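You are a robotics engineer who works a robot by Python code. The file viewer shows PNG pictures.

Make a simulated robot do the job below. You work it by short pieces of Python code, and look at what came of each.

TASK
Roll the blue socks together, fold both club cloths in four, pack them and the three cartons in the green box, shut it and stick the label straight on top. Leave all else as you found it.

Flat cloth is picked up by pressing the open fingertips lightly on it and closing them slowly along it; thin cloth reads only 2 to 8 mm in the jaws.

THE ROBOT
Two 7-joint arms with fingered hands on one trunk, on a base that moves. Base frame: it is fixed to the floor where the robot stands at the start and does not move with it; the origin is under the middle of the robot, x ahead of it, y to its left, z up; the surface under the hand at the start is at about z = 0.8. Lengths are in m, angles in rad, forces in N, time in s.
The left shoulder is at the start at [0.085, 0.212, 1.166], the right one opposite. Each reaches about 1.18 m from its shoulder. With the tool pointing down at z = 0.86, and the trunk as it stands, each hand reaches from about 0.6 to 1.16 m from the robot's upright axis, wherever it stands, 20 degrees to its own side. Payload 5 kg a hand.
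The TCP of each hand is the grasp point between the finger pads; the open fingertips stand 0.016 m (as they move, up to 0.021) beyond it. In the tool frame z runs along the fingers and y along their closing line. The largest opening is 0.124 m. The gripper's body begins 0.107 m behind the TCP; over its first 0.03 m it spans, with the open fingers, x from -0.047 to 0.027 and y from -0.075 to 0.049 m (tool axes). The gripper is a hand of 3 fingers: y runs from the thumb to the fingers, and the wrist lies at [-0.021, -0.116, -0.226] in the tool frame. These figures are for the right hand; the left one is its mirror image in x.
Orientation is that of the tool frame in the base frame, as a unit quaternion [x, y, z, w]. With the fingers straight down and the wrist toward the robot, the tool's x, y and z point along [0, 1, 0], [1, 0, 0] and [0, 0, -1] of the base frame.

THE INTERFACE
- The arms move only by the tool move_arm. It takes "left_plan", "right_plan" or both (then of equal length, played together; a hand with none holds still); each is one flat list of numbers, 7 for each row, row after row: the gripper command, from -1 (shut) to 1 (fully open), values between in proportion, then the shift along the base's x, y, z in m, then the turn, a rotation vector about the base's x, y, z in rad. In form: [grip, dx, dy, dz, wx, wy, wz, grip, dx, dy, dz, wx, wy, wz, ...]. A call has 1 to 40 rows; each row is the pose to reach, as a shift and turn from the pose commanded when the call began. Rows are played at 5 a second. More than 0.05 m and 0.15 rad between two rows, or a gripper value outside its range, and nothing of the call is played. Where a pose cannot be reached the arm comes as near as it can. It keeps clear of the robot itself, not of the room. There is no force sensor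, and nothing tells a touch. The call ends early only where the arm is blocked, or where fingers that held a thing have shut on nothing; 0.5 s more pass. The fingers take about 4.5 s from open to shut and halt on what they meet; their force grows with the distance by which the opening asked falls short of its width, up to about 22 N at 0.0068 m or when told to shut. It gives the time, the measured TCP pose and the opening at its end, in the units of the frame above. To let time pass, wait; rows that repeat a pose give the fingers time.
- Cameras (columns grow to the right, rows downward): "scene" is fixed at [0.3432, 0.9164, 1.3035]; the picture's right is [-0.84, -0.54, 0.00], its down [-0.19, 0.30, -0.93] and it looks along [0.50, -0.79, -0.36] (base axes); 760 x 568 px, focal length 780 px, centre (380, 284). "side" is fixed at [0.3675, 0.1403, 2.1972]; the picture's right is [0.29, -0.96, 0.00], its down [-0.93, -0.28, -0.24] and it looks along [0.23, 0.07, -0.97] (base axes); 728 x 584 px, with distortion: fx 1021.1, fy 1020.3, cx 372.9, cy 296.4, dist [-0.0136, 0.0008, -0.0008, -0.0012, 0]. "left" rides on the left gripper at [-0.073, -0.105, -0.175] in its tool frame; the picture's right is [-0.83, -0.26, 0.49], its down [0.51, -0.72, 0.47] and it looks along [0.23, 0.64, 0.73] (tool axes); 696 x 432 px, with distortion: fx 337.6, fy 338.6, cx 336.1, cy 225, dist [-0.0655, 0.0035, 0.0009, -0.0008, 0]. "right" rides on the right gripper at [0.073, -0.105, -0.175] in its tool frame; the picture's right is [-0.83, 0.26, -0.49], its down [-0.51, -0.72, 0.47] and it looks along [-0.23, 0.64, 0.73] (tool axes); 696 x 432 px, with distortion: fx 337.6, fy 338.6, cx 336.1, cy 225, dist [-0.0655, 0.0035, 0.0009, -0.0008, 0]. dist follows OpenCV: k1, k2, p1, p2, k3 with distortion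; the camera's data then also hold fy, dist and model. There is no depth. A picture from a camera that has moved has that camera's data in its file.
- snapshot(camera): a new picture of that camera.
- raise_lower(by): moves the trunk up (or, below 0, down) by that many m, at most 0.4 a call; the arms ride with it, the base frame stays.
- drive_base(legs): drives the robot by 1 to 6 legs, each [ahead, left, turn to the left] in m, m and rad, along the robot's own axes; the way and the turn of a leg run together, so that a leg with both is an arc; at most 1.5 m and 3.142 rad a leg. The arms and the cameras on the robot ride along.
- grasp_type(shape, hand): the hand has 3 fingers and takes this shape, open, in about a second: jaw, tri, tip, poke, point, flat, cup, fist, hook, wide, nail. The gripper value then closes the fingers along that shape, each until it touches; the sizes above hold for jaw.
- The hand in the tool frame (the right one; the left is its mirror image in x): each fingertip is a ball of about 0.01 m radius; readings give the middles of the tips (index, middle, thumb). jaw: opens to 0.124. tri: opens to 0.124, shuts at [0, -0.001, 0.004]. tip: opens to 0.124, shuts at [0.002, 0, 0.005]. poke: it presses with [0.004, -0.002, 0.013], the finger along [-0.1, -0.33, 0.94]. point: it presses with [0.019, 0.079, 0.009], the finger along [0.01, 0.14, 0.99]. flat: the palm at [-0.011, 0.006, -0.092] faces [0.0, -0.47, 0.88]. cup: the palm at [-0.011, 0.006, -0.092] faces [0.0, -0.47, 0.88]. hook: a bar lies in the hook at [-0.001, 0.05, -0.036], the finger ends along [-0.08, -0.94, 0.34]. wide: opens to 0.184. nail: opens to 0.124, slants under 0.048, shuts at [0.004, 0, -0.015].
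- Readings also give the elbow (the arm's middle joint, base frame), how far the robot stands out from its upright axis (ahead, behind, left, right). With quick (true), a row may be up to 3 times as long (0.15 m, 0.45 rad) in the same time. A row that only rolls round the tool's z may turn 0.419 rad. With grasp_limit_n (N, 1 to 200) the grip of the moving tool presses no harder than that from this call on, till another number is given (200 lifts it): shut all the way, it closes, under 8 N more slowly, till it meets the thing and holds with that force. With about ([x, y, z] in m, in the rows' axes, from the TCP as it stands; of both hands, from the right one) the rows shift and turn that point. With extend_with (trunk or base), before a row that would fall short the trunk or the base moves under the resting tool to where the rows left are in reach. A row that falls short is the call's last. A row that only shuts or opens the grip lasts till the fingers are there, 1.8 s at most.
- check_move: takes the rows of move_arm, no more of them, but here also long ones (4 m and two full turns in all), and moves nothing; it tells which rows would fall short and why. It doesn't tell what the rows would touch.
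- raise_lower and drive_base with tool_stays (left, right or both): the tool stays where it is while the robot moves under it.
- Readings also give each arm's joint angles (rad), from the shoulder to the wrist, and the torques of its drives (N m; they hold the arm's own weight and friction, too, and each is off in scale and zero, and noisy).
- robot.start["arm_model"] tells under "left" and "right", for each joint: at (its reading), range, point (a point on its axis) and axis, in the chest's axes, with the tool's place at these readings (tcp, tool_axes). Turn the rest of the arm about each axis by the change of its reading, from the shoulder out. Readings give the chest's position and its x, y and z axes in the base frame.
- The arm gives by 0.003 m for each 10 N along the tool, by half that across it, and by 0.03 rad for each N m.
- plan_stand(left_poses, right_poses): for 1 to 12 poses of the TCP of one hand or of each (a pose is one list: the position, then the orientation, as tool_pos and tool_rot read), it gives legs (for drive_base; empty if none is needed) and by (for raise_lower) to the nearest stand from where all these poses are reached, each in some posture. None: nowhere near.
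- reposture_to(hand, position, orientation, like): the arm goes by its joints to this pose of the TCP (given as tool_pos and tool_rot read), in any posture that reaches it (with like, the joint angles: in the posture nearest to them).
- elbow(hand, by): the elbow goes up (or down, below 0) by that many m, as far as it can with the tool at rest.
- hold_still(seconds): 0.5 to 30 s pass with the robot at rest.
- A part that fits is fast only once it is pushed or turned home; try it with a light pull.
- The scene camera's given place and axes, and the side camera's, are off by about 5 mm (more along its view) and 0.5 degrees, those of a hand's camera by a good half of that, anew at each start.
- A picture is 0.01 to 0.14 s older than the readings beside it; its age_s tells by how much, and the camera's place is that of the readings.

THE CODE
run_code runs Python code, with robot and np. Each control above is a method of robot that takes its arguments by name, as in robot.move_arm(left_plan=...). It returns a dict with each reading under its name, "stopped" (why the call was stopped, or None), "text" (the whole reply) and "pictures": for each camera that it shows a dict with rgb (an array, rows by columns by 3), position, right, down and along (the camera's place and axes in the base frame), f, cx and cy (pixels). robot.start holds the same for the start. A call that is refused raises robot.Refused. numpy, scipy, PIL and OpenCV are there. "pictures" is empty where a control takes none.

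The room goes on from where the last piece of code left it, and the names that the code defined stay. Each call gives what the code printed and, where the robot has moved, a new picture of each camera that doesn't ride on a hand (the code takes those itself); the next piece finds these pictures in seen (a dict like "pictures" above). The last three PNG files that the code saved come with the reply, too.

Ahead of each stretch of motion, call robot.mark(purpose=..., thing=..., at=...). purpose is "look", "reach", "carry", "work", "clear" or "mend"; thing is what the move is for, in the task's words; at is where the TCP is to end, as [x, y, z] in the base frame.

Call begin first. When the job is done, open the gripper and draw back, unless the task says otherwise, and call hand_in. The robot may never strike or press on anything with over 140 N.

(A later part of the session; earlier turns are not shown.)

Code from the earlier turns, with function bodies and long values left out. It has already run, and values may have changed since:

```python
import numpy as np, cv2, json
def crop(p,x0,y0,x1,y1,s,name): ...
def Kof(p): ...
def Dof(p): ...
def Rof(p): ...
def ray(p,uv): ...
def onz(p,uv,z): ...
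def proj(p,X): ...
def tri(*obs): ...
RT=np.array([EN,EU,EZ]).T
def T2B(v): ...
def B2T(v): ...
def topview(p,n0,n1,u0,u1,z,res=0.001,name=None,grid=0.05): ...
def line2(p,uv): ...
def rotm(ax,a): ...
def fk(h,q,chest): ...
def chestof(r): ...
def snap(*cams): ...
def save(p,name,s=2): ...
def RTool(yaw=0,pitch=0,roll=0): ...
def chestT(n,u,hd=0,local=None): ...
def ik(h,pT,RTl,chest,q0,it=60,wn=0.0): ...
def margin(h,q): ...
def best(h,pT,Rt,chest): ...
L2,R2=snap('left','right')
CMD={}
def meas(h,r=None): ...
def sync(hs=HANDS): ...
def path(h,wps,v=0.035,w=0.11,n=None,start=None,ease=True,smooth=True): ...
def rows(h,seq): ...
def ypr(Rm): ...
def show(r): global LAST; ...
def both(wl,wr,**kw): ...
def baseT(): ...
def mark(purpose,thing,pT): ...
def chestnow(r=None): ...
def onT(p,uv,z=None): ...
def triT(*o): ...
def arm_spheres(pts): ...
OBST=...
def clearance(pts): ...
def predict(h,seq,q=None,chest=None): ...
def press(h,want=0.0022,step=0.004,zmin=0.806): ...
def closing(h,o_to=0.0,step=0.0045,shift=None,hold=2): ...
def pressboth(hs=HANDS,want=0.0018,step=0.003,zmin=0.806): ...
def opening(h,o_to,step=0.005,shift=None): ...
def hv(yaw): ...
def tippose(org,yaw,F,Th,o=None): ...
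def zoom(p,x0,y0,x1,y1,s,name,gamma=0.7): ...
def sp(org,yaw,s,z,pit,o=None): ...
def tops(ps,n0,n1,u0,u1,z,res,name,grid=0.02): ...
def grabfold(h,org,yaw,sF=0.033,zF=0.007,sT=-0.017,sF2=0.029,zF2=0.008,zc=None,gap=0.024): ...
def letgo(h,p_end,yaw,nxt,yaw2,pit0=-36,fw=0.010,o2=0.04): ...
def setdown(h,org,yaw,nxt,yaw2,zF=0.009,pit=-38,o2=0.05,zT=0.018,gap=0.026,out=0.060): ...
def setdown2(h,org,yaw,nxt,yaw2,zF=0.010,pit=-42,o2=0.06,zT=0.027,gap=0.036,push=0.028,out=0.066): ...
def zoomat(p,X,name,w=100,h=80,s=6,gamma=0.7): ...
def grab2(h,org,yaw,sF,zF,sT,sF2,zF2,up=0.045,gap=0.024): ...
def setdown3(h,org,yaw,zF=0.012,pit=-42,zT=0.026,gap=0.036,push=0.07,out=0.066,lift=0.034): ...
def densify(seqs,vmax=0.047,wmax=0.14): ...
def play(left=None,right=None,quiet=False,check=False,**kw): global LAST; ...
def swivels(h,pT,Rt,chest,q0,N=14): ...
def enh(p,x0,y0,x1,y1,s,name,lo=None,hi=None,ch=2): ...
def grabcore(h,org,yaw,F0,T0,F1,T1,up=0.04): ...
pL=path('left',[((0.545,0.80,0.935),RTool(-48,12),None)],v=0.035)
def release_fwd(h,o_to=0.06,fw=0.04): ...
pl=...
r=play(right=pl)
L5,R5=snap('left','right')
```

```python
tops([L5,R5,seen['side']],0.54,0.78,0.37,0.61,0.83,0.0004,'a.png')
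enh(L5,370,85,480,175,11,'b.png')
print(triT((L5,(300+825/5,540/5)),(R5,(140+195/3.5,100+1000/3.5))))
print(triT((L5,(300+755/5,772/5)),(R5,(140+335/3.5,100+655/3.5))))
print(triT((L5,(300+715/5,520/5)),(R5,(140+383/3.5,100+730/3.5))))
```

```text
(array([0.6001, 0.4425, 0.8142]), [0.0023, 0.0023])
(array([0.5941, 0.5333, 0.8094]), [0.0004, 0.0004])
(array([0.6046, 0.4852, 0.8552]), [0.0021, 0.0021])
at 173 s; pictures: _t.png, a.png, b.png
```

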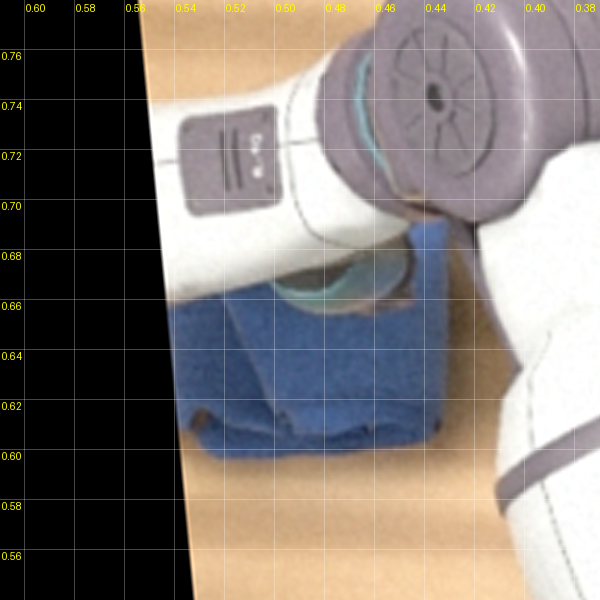

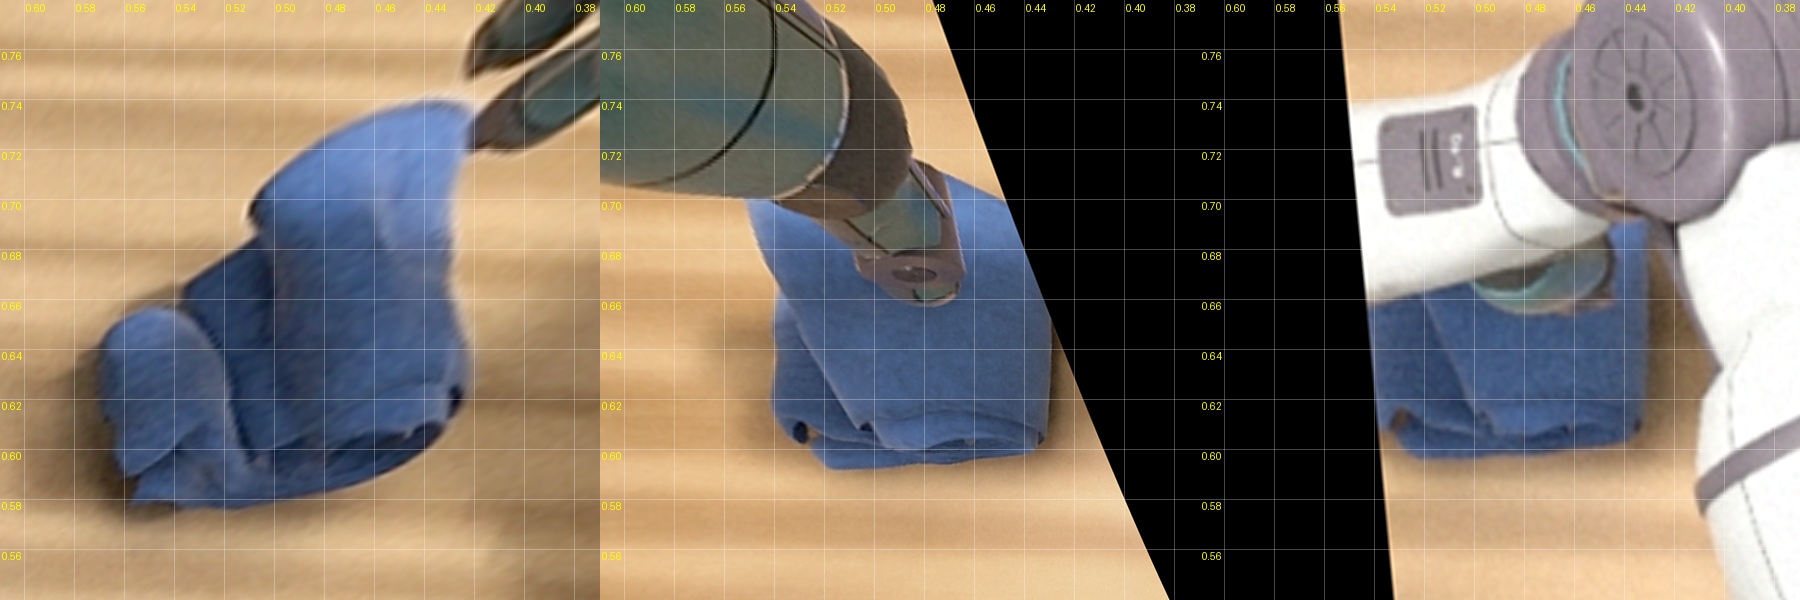

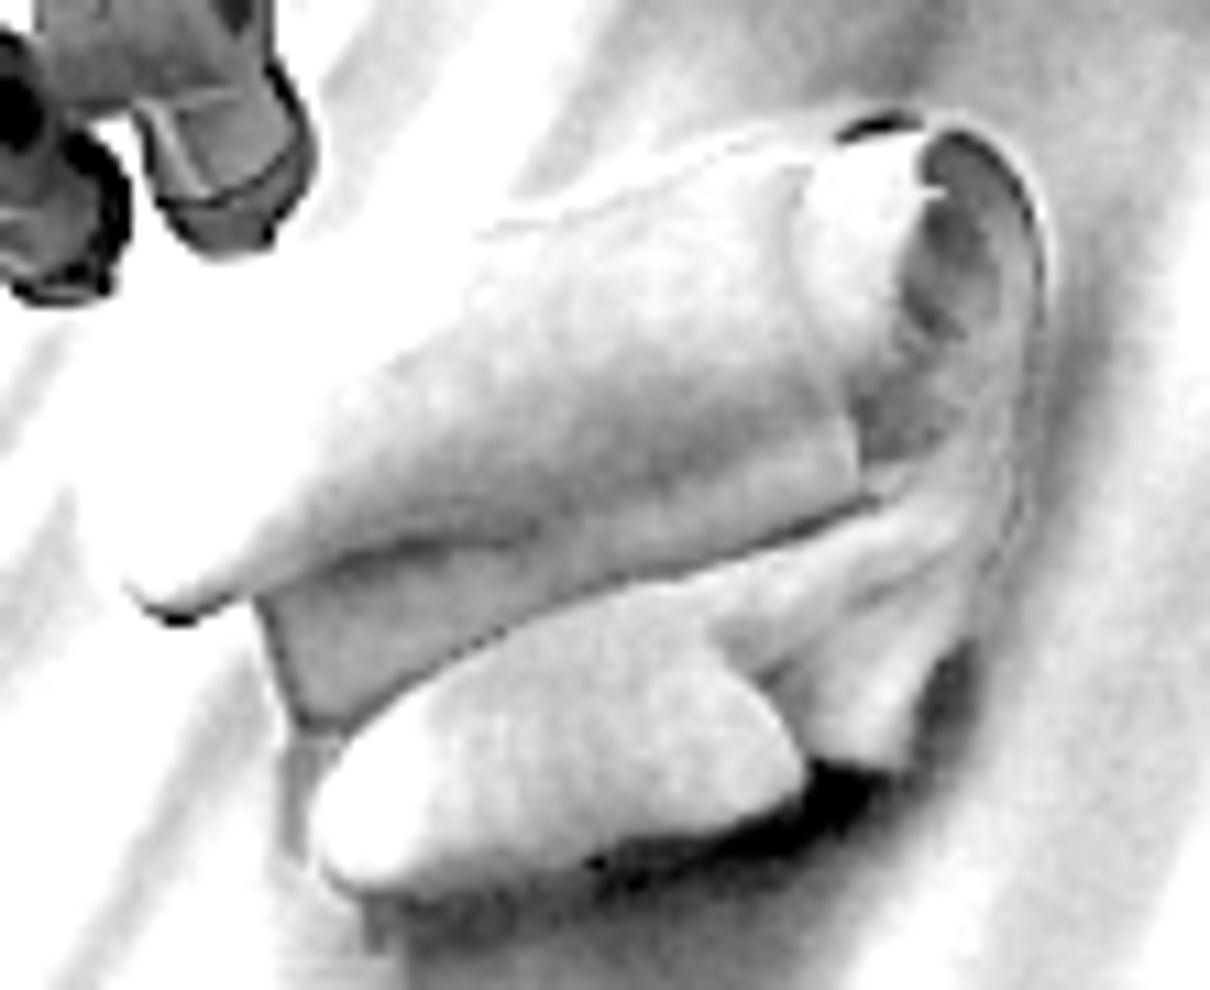

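```python
org=(0.648,0.475)
pl=grabcore('right',org,96,(0.050,0.042),(-0.056,0.0),(0.012,0.024),(-0.018,0.003))
print(ypr(pl[-1][1]),pl[-1][0]);predict('right',pl)
r=play(right=pl);print(r['right_fingertips'])
L5,R5=snap('left','right');zoom(L5,300,0,560,200,5,'a.png')
pl=path('right',[((0.648,0.474,0.875),RTool(96,25),0),((0.648,0.505,0.925),RTool(94,0),0),((0.648,0.50,0.92),RTool(92,-20),0)],v=0.018,w=0.11)
predict('right',pl)
r=play(right=pl);print(r['right_fingertips'])
L5,R5=snap('left','right');zoom(R5,140,100,460,432,3.5,'c.png');zoom(L5,300,0,560,200,5,'b.png')
```

```text
[96. 35.  0.] [0.6485 0.4703 0.8348]
right q [ 0.54  0.67 -0.44  1.25  2.02 -1.51 -1.68] elbow [0.258 0.22  1.034] err 0.0003 margin 0.5 {'table': 0.083, 'box': 0.045, 'lid': 0.017}
stopped: None clock 178.1
left [0.5449 0.7996 0.9351] ypr [-48.2  12.1   0.1] err mm [-0.1 -0.4  0.1] open 0.0453 elbow [0.204 1.298 1.097] 
   q [0.485, 0.934, -0.813, 2.285, 0.693, -0.86, 0.251] tq [18.89, 13.15, 6.66, 9.93, -0.22, 2.18, -0.18]
right [0.6488 0.4702 0.8352] ypr [95.9 35.   0. ] err mm [ 0.3 -0.   0.4] open 0.0219 elbow [0.259 0.22  1.034] 
   q [0.538, 0.672, -0.442, 1.248, 2.023, -1.513, -1.682] tq [28.08, 20.58, 8.62, 14.2, 1.54, -0.64, -0.57]
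[[0.0093, 0.0191, 0.0042], [-0.0161, 0.0209, 0.0031], [0.0015, -0.0124, 0.0014]]
right q [ 0.84  0.77 -0.83  1.8   1.23 -1.54 -0.83] elbow [0.33  0.191 1.115] err 0.0 margin 0.46 {'table': 0.103, 'box': 0.055, 'lid': 0.019}
stopped: None clock 181.1
left [0.5451 0.7998 0.9351] ypr [-48.2  12.1   0.1] err mm [ 0.1 -0.2  0.1] open 0.0453 elbow [0.204 1.298 1.096] 
   q [0.487, 0.934, -0.812, 2.286, 0.691, -0.862, 0.251] tq [19.63, 13.34, 6.73, 8.89, -0.01, 2.5, -0.16]
right [0.6484 0.5007 0.9203] ypr [ 91.9 -20.    0.2] err mm [0.4 0.7 0.3] open 0.0153 elbow [0.331 0.191 1.113] 
   q [0.834, 0.77, -0.819, 1.805, 1.23, -1.548, -0.833] tq [31.8, 13.37, 12.19, 11.28, 0.33, -0.26, -0.68]
[[0.0098, 0.0155, 0.0035], [-0.0158, 0.0162, 0.0045], [0.0004, -0.0155, 0.0029]]
at 182 s; pictures: scene, side, a.png, c.png, b.png
```

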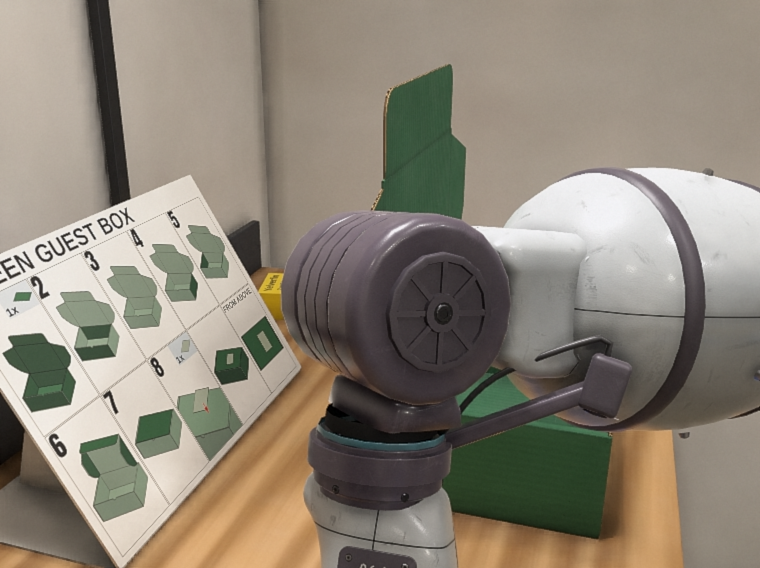

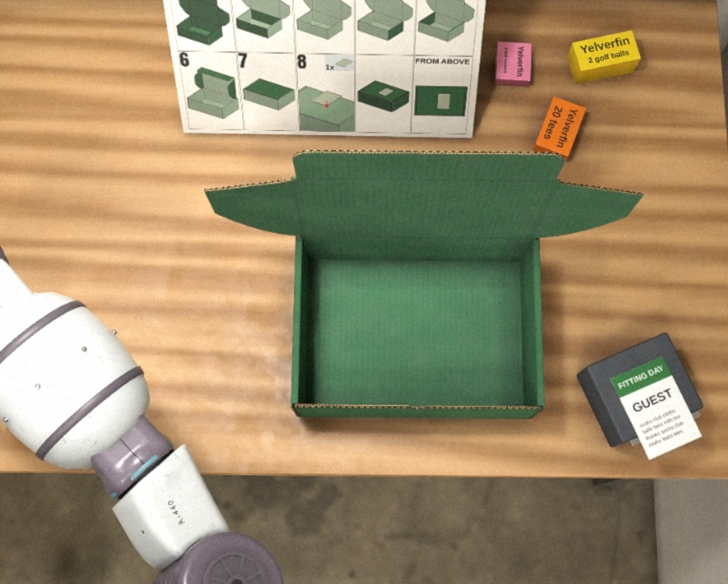

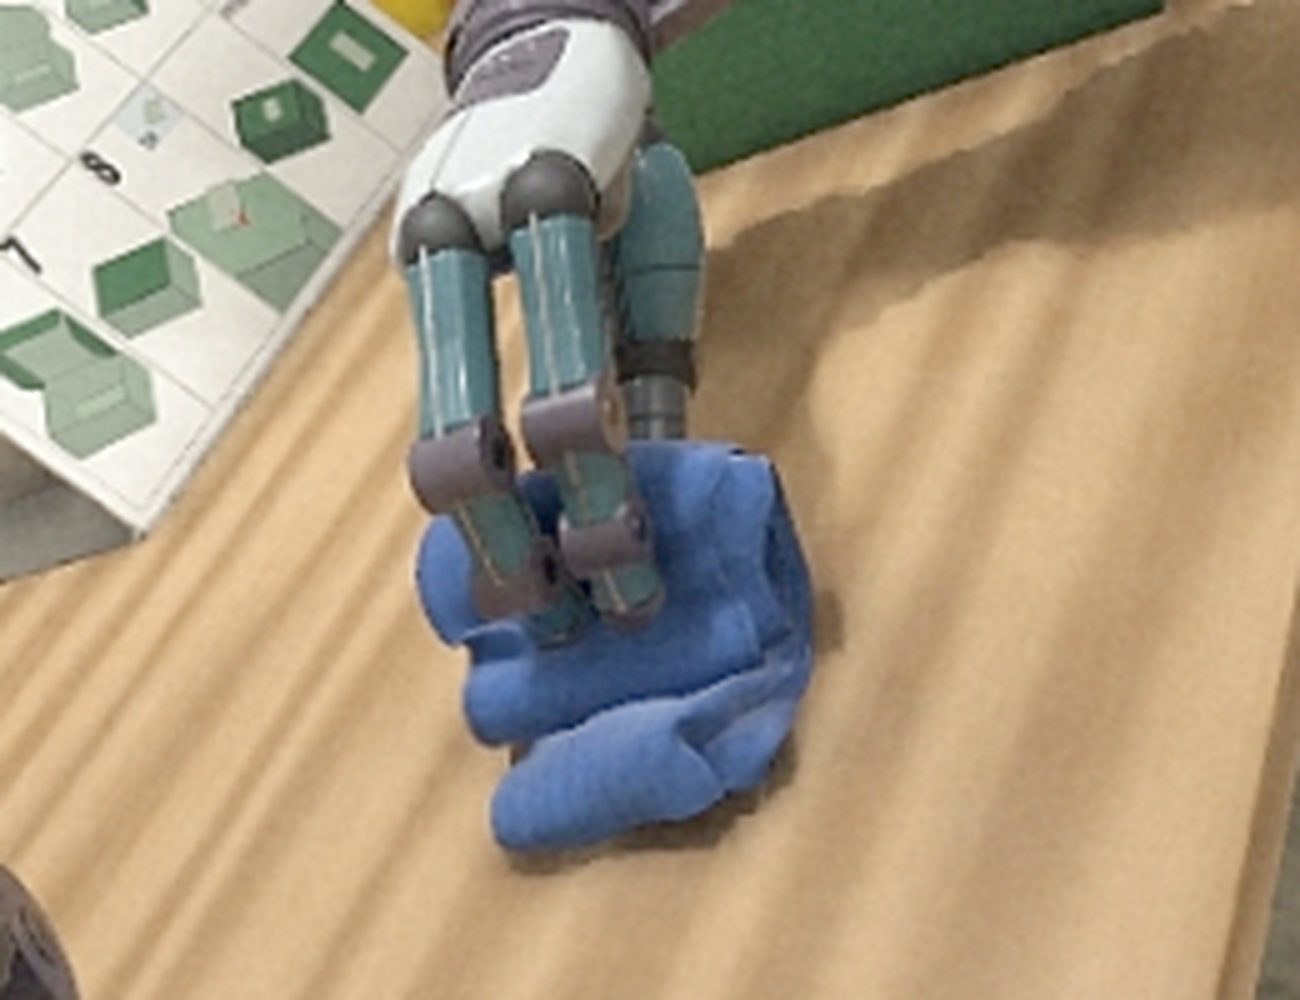

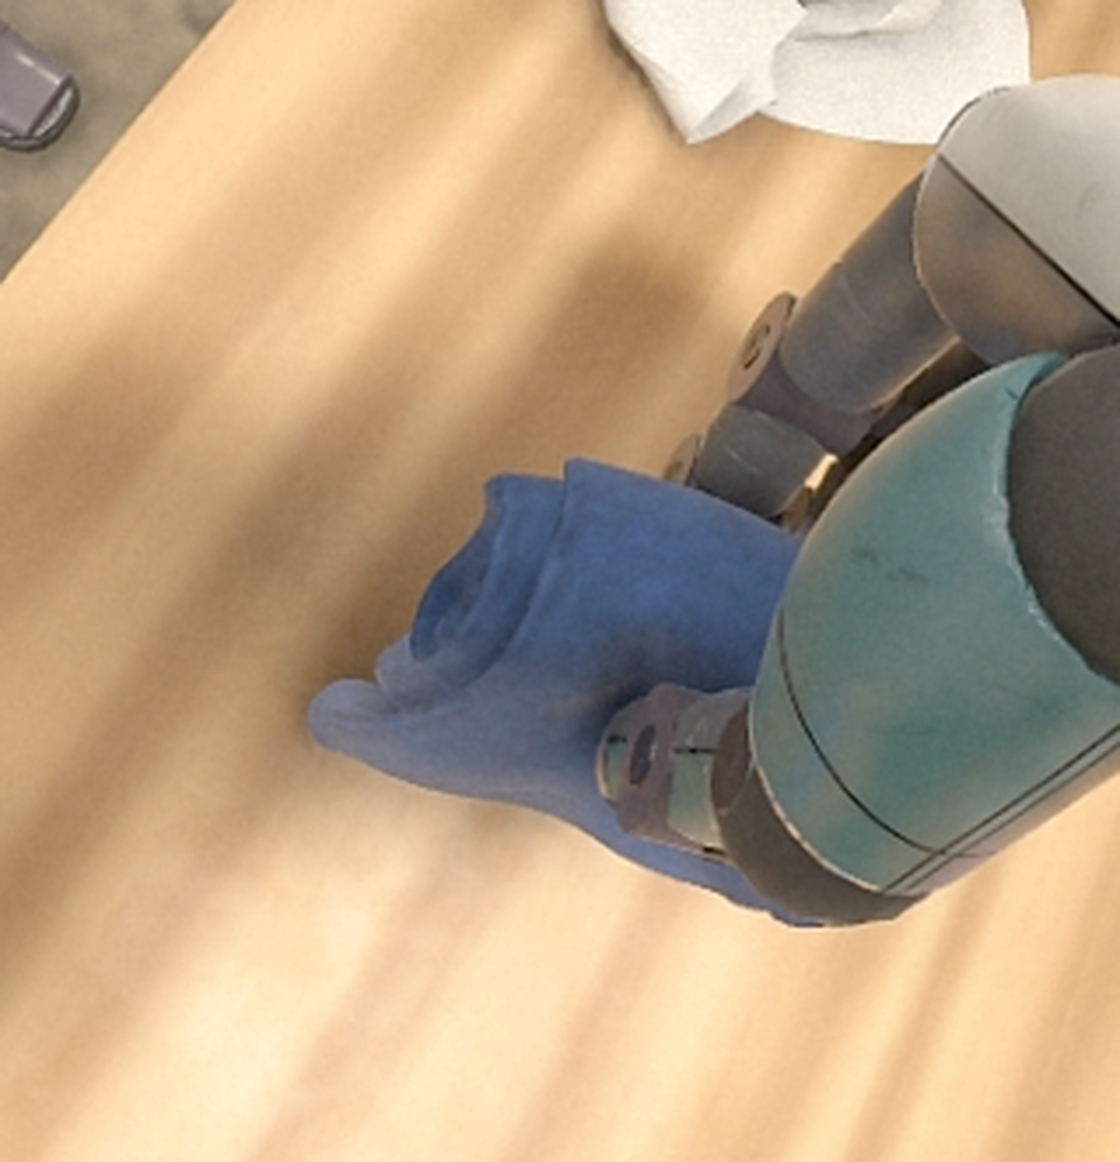

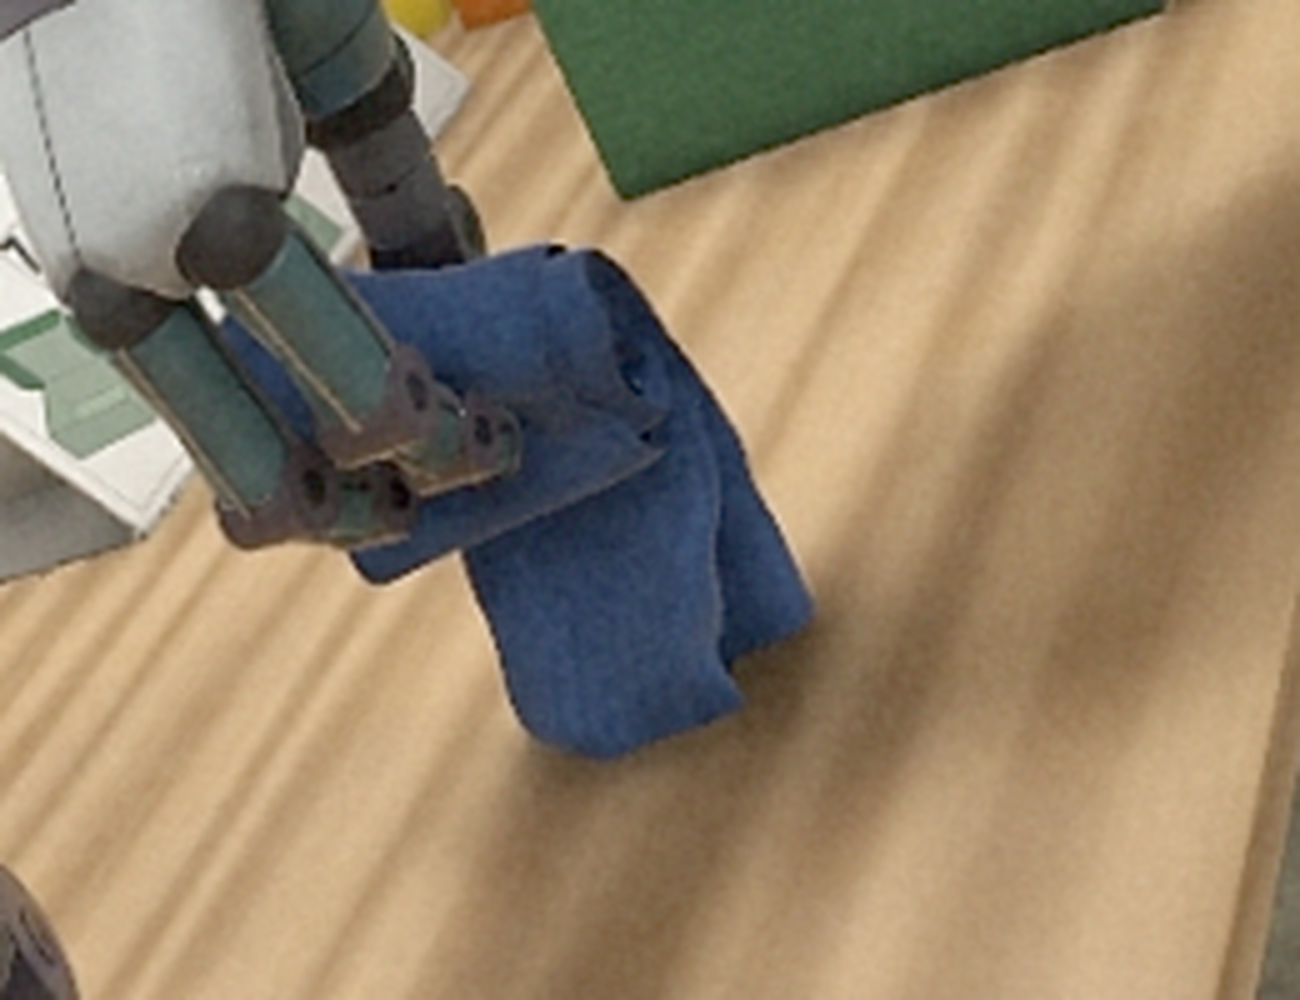

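```python
for uv in [(422,151),(462,122),(448,141)]:
    print([np.round(onT(L5,uv,z),3) for z in (0.802,0.815)])
pl=path('right',[((0.648,0.462,0.908),RTool(92,-14),0),((0.648,0.430,0.885),RTool(92,-25),0),((0.648,0.418,0.866),RTool(92,-45),0)],v=0.012,w=0.09)
predict('right',pl)
r=play(right=pl);print(r['right_fingertips'])
L5,R5=snap('left','right');zoom(R5,140,100,460,432,3.5,'c.png');zoom(L5,320,0,540,180,6,'b.png')
```

```text
[array([0.648, 0.51 , 0.802]), array([0.636, 0.526, 0.815])]
[array([0.602, 0.458, 0.802]), array([0.592, 0.476, 0.815])]
[array([0.612, 0.496, 0.802]), array([0.602, 0.513, 0.815])]
right q [ 0.87  0.76 -1.    1.75  0.9  -1.69 -0.8 ] elbow [0.34  0.197 1.116] err 0.0003 margin 0.31 {}
stopped: None clock 185.6
left [0.5451 0.7996 0.9352] ypr [-48.2  12.1   0.1] err mm [ 0.1 -0.4  0.2] open 0.0453 elbow [0.204 1.298 1.096] 
   q [0.487, 0.934, -0.812, 2.286, 0.691, -0.862, 0.251] tq [19.14, 13.56, 7.07, 8.81, 0.03, 2.36, -0.26]
right [0.6485 0.4176 0.867 ] ypr [ 92.  -45.2  -0.1] err mm [ 0.5 -0.4  1. ] open 0.0153 elbow [0.34  0.198 1.116] 
   q [0.873, 0.761, -1.0, 1.749, 0.894, -1.696, -0.803] tq [31.22, 11.29, 11.7, 10.85, -0.27, -0.72, -0.89]
[[0.0083, 0.0145, 0.0042], [-0.0159, 0.0156, 0.0026], [0.0004, -0.0155, 0.0029]]
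at 186 s; pictures: scene, side, c.png, b.png
```

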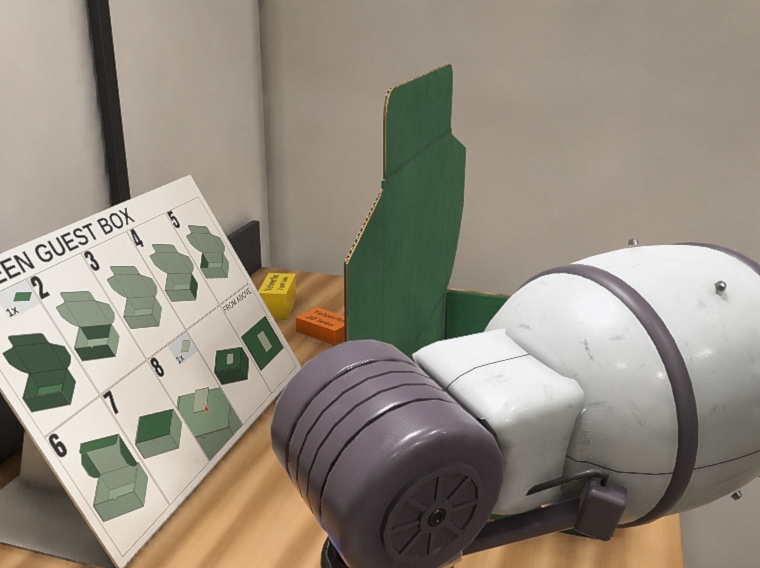

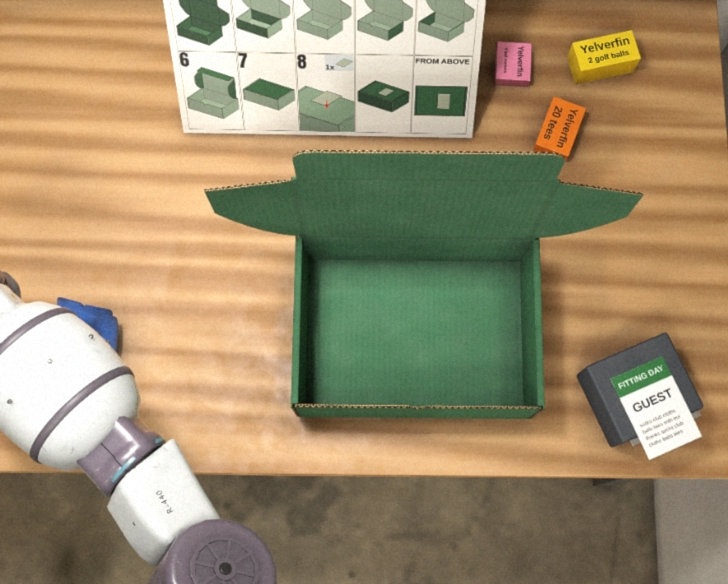

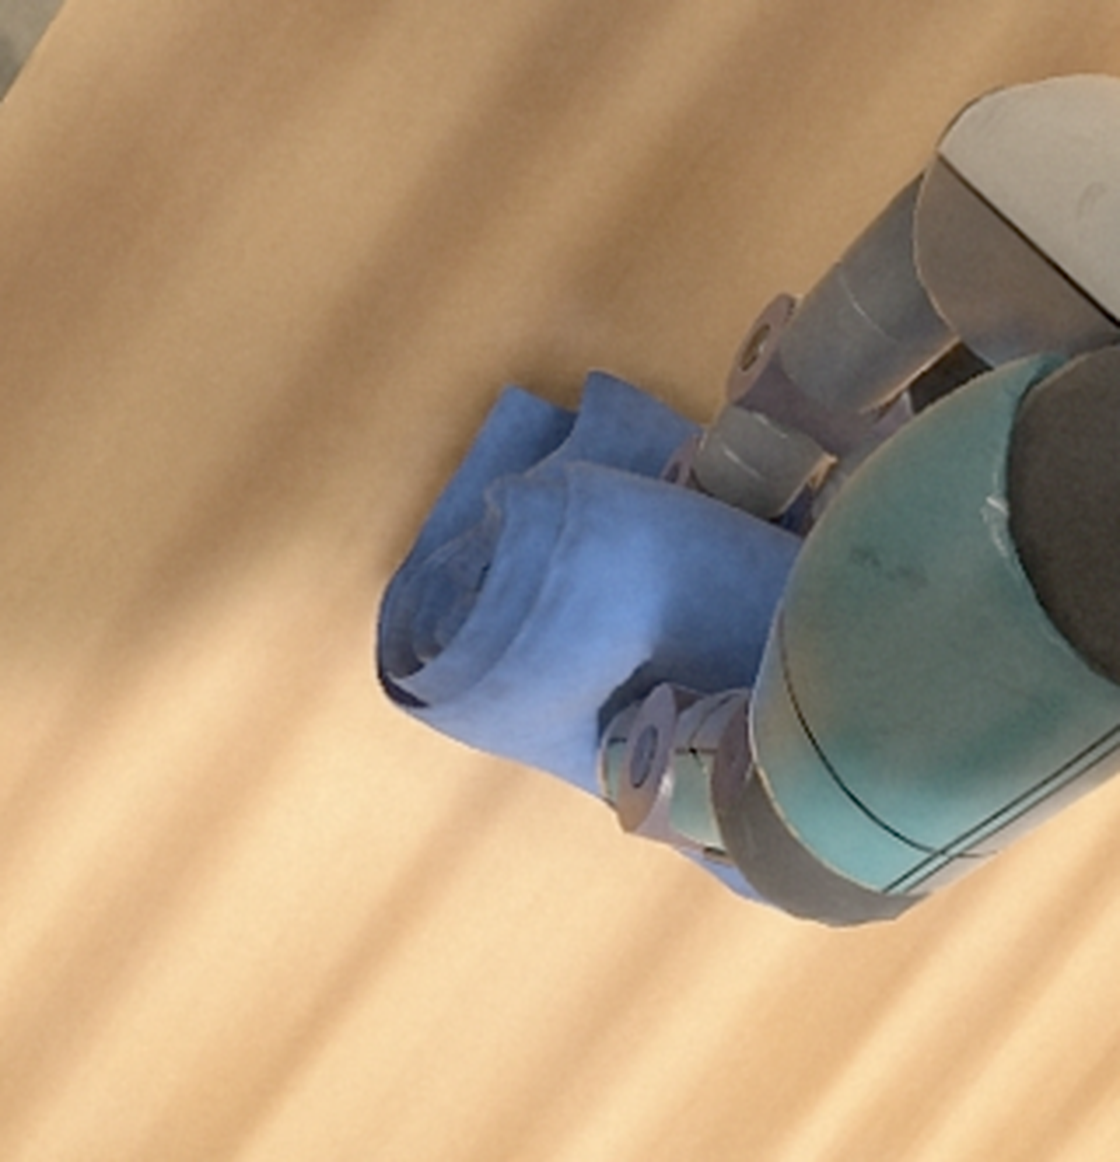

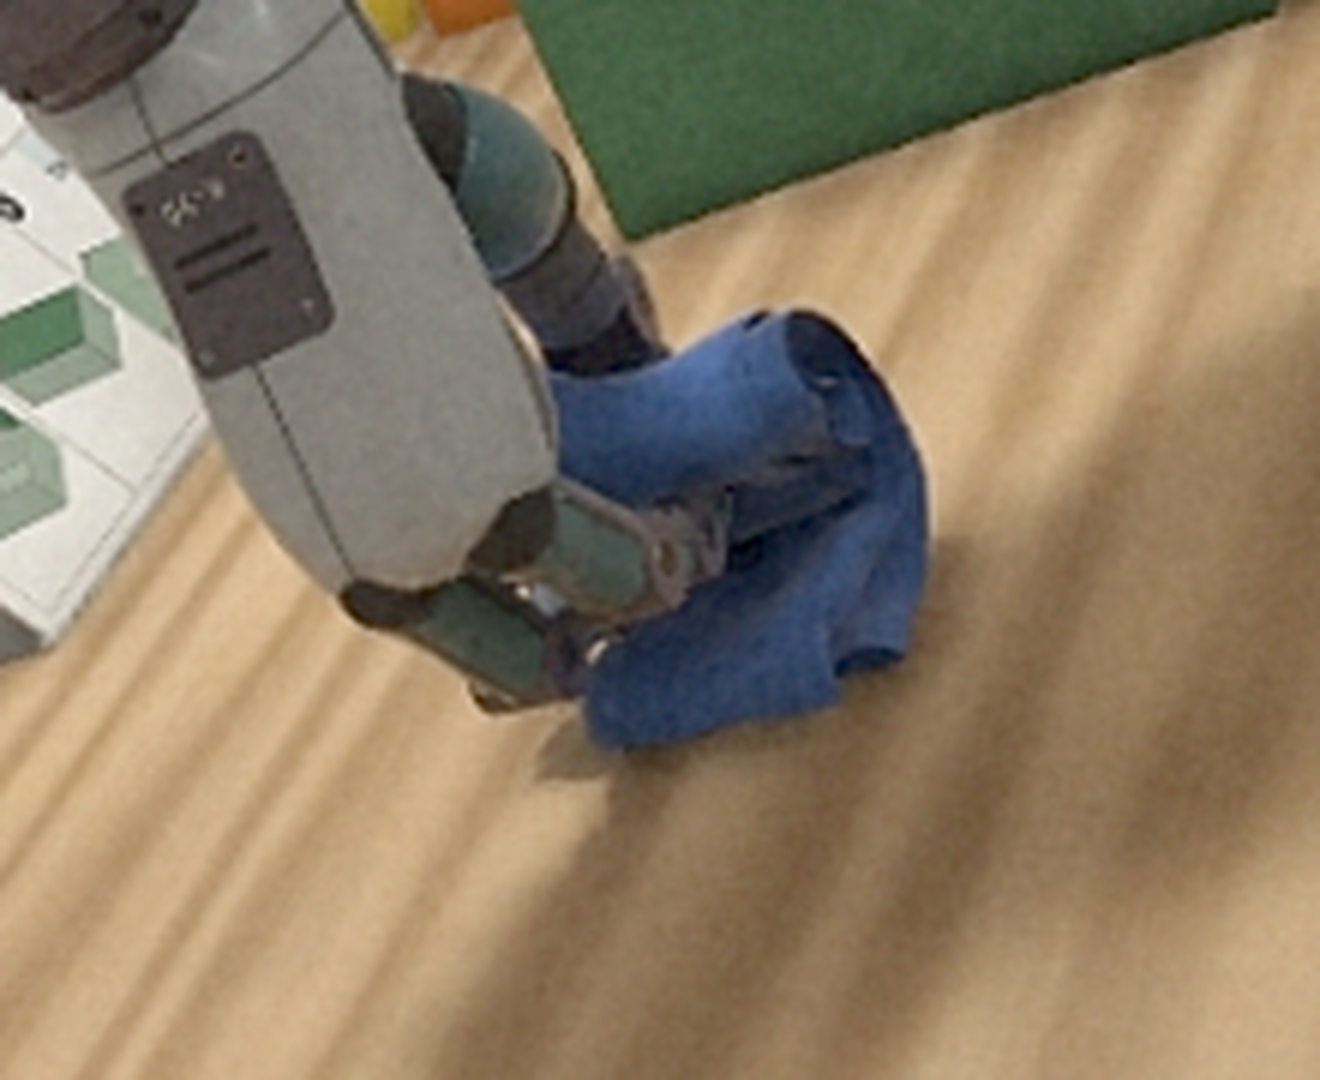

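```python
pl=path('right',[((0.646,0.424,0.858),RTool(92,-60),0),((0.645,0.440,0.843),RTool(92,-60),0)],v=0.009,w=0.10)
CM=CMD['right'];CMD['right']=list(pl[-1]);pl+=release_fwd('right',0.068,0.042);CMD['right']=CM
pl+=path('right',[(pl[-1][0]+[0,0.014,0.024],RTool(92,-52),0.07),((0.648,0.46,0.915),RTool(92,-15),0.075),((0.648,0.445,0.915),RTool(90,0),0.075)],v=0.016,start=pl[-1])
predict('right',pl)
r=play(right=pl)
L5,R5=snap('left','right');zoom(R5,140,100,460,432,3.5,'c.png');zoom(L5,320,0,540,180,6,'b.png')
```

```text
right q [ 0.64  0.86 -0.57  1.71  1.55 -1.4  -1.11] elbow [0.264 0.155 1.105] err 0.0003 margin 0.11 {'lid': 0.078}
stopped: None clock 193.1
left [0.5451 0.7996 0.9351] ypr [-48.2  12.1   0.1] err mm [ 0.1 -0.4  0.1] open 0.0453 elbow [0.204 1.298 1.096] 
   q [0.487, 0.934, -0.812, 2.286, 0.693, -0.862, 0.251] tq [20.03, 13.24, 6.33, 9.19, -0.23, 2.23, 0.02]
right [0.6483 0.4451 0.9149] ypr [90.  -0.1  0. ] err mm [ 0.3  0.1 -0.1] open 0.0744 elbow [0.266 0.148 1.116] 
   q [0.67, 0.887, -0.618, 1.707, 1.573, -1.367, -1.108] tq [28.71, 19.51, 12.13, 12.03, 0.98, -0.13, -0.6]
at 193 s; pictures: scene, side, c.png, b.png
```

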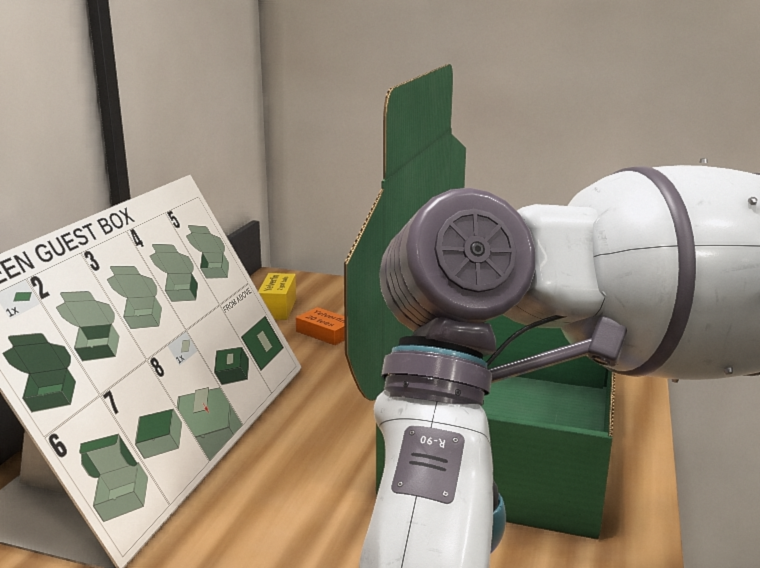

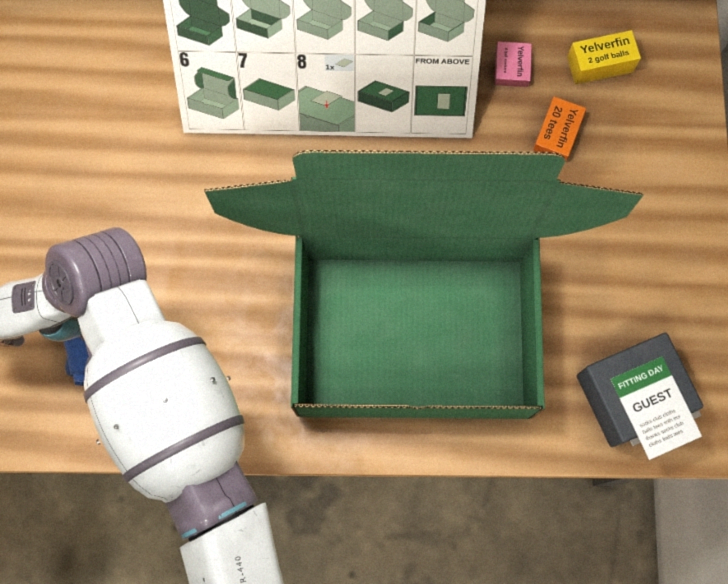

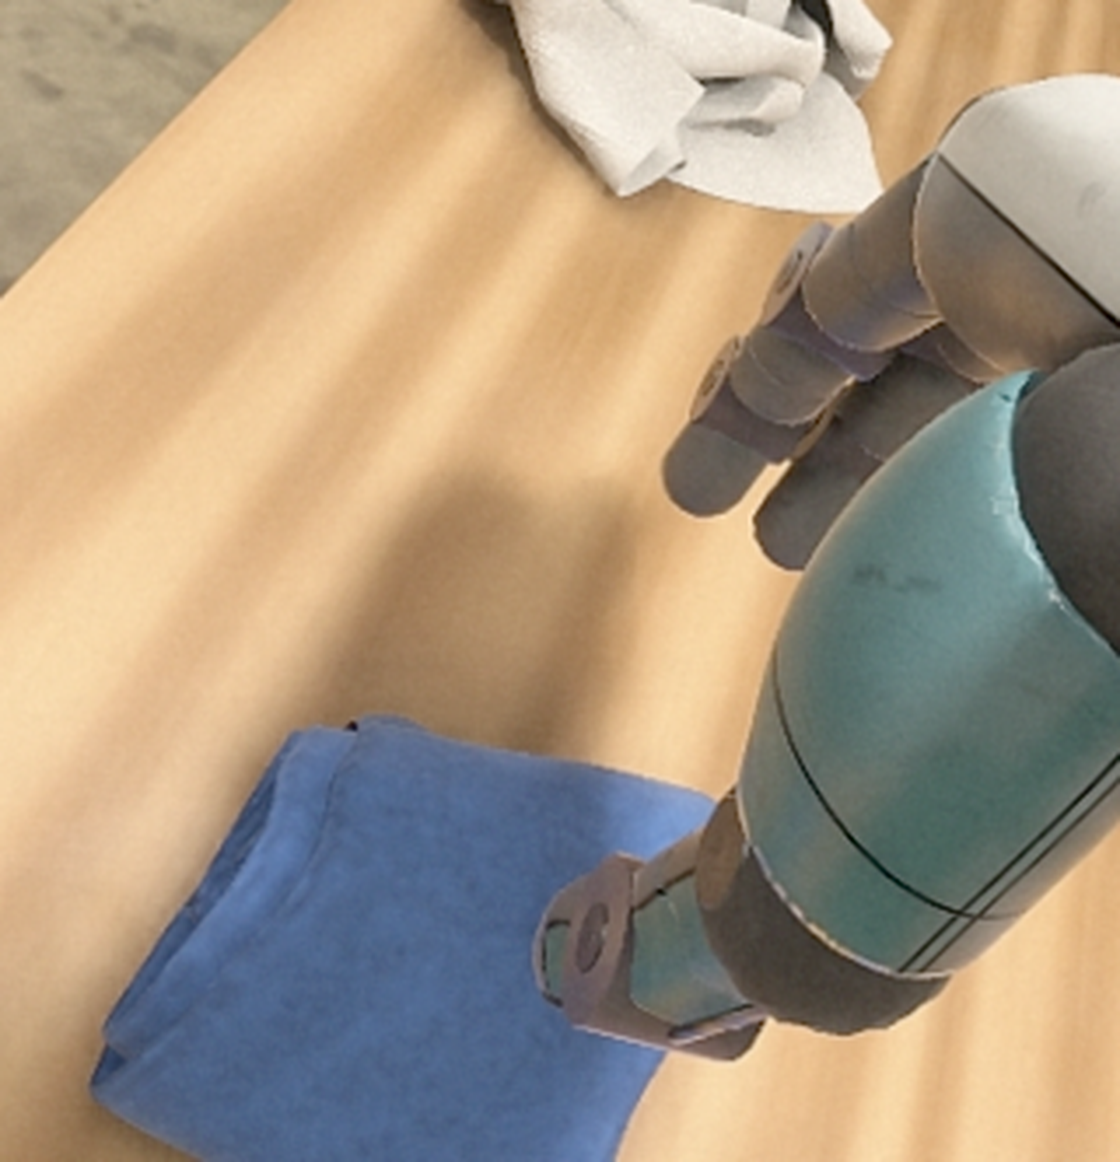

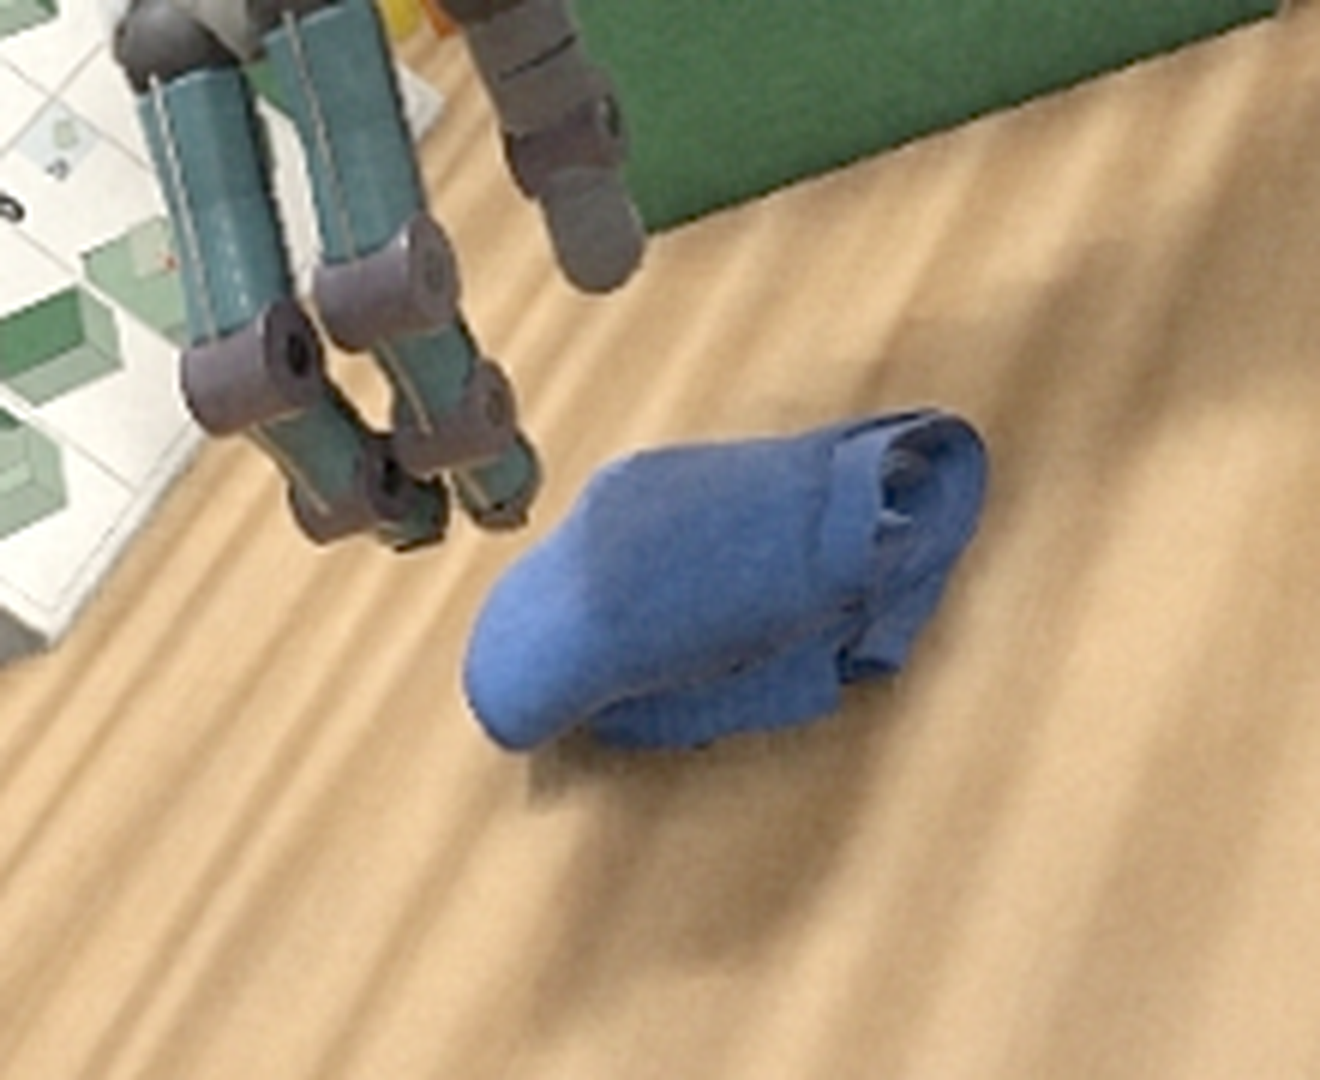

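```python
L6,R6,S6,C6=snap('left','right','side','scene')
save(L6,'a.png',2);save(R6,'b.png',2);save(L2,'c.png',2)
for p in (L6,R6,L2): print(B2T(p['position']), RT.T@np.array(p['along']))
print(OBST)
```

```text
[0.3975 0.8558 1.0843] [ 0.6948 -0.426  -0.5795]
[0.5739 0.3401 1.0915] [ 0.2314  0.639  -0.7336]
[0.5258 0.7721 1.3892] [ 0.6409  0.2331 -0.7314]
{'table': ([0.48, -0.485, 0.7], [1.2, 1.105, 0.802]), 'box': ([0.555, -0.184, 0.8], [0.783, 0.136, 0.918]), 'lid': ([0.775, -0.275, 0.91], [0.785, 0.228, 1.14]), 'flap': ([0.775, -0.16, 1.13], [0.785, 0.112, 1.22]), 'wall': ([-2, -1, 0], [2, -0.555, 3]), 'disp': ([0.5, -0.41, 0.8], [0.68, -0.24, 0.89]), 'cab': ([0.62, 1.25, 0], [1.2, 2.2, 1.0]), 'cab2': ([0.84, 1.25, 0], [1.2, 2.2, 1.9]), 'back': ([1.19, -1, 0], [2, 2, 3]), 'board': ([0.97, -0.11, 0.8], [1.2, 0.315, 1.07])}
at 193 s; pictures: a.png, b.png, c.png
```

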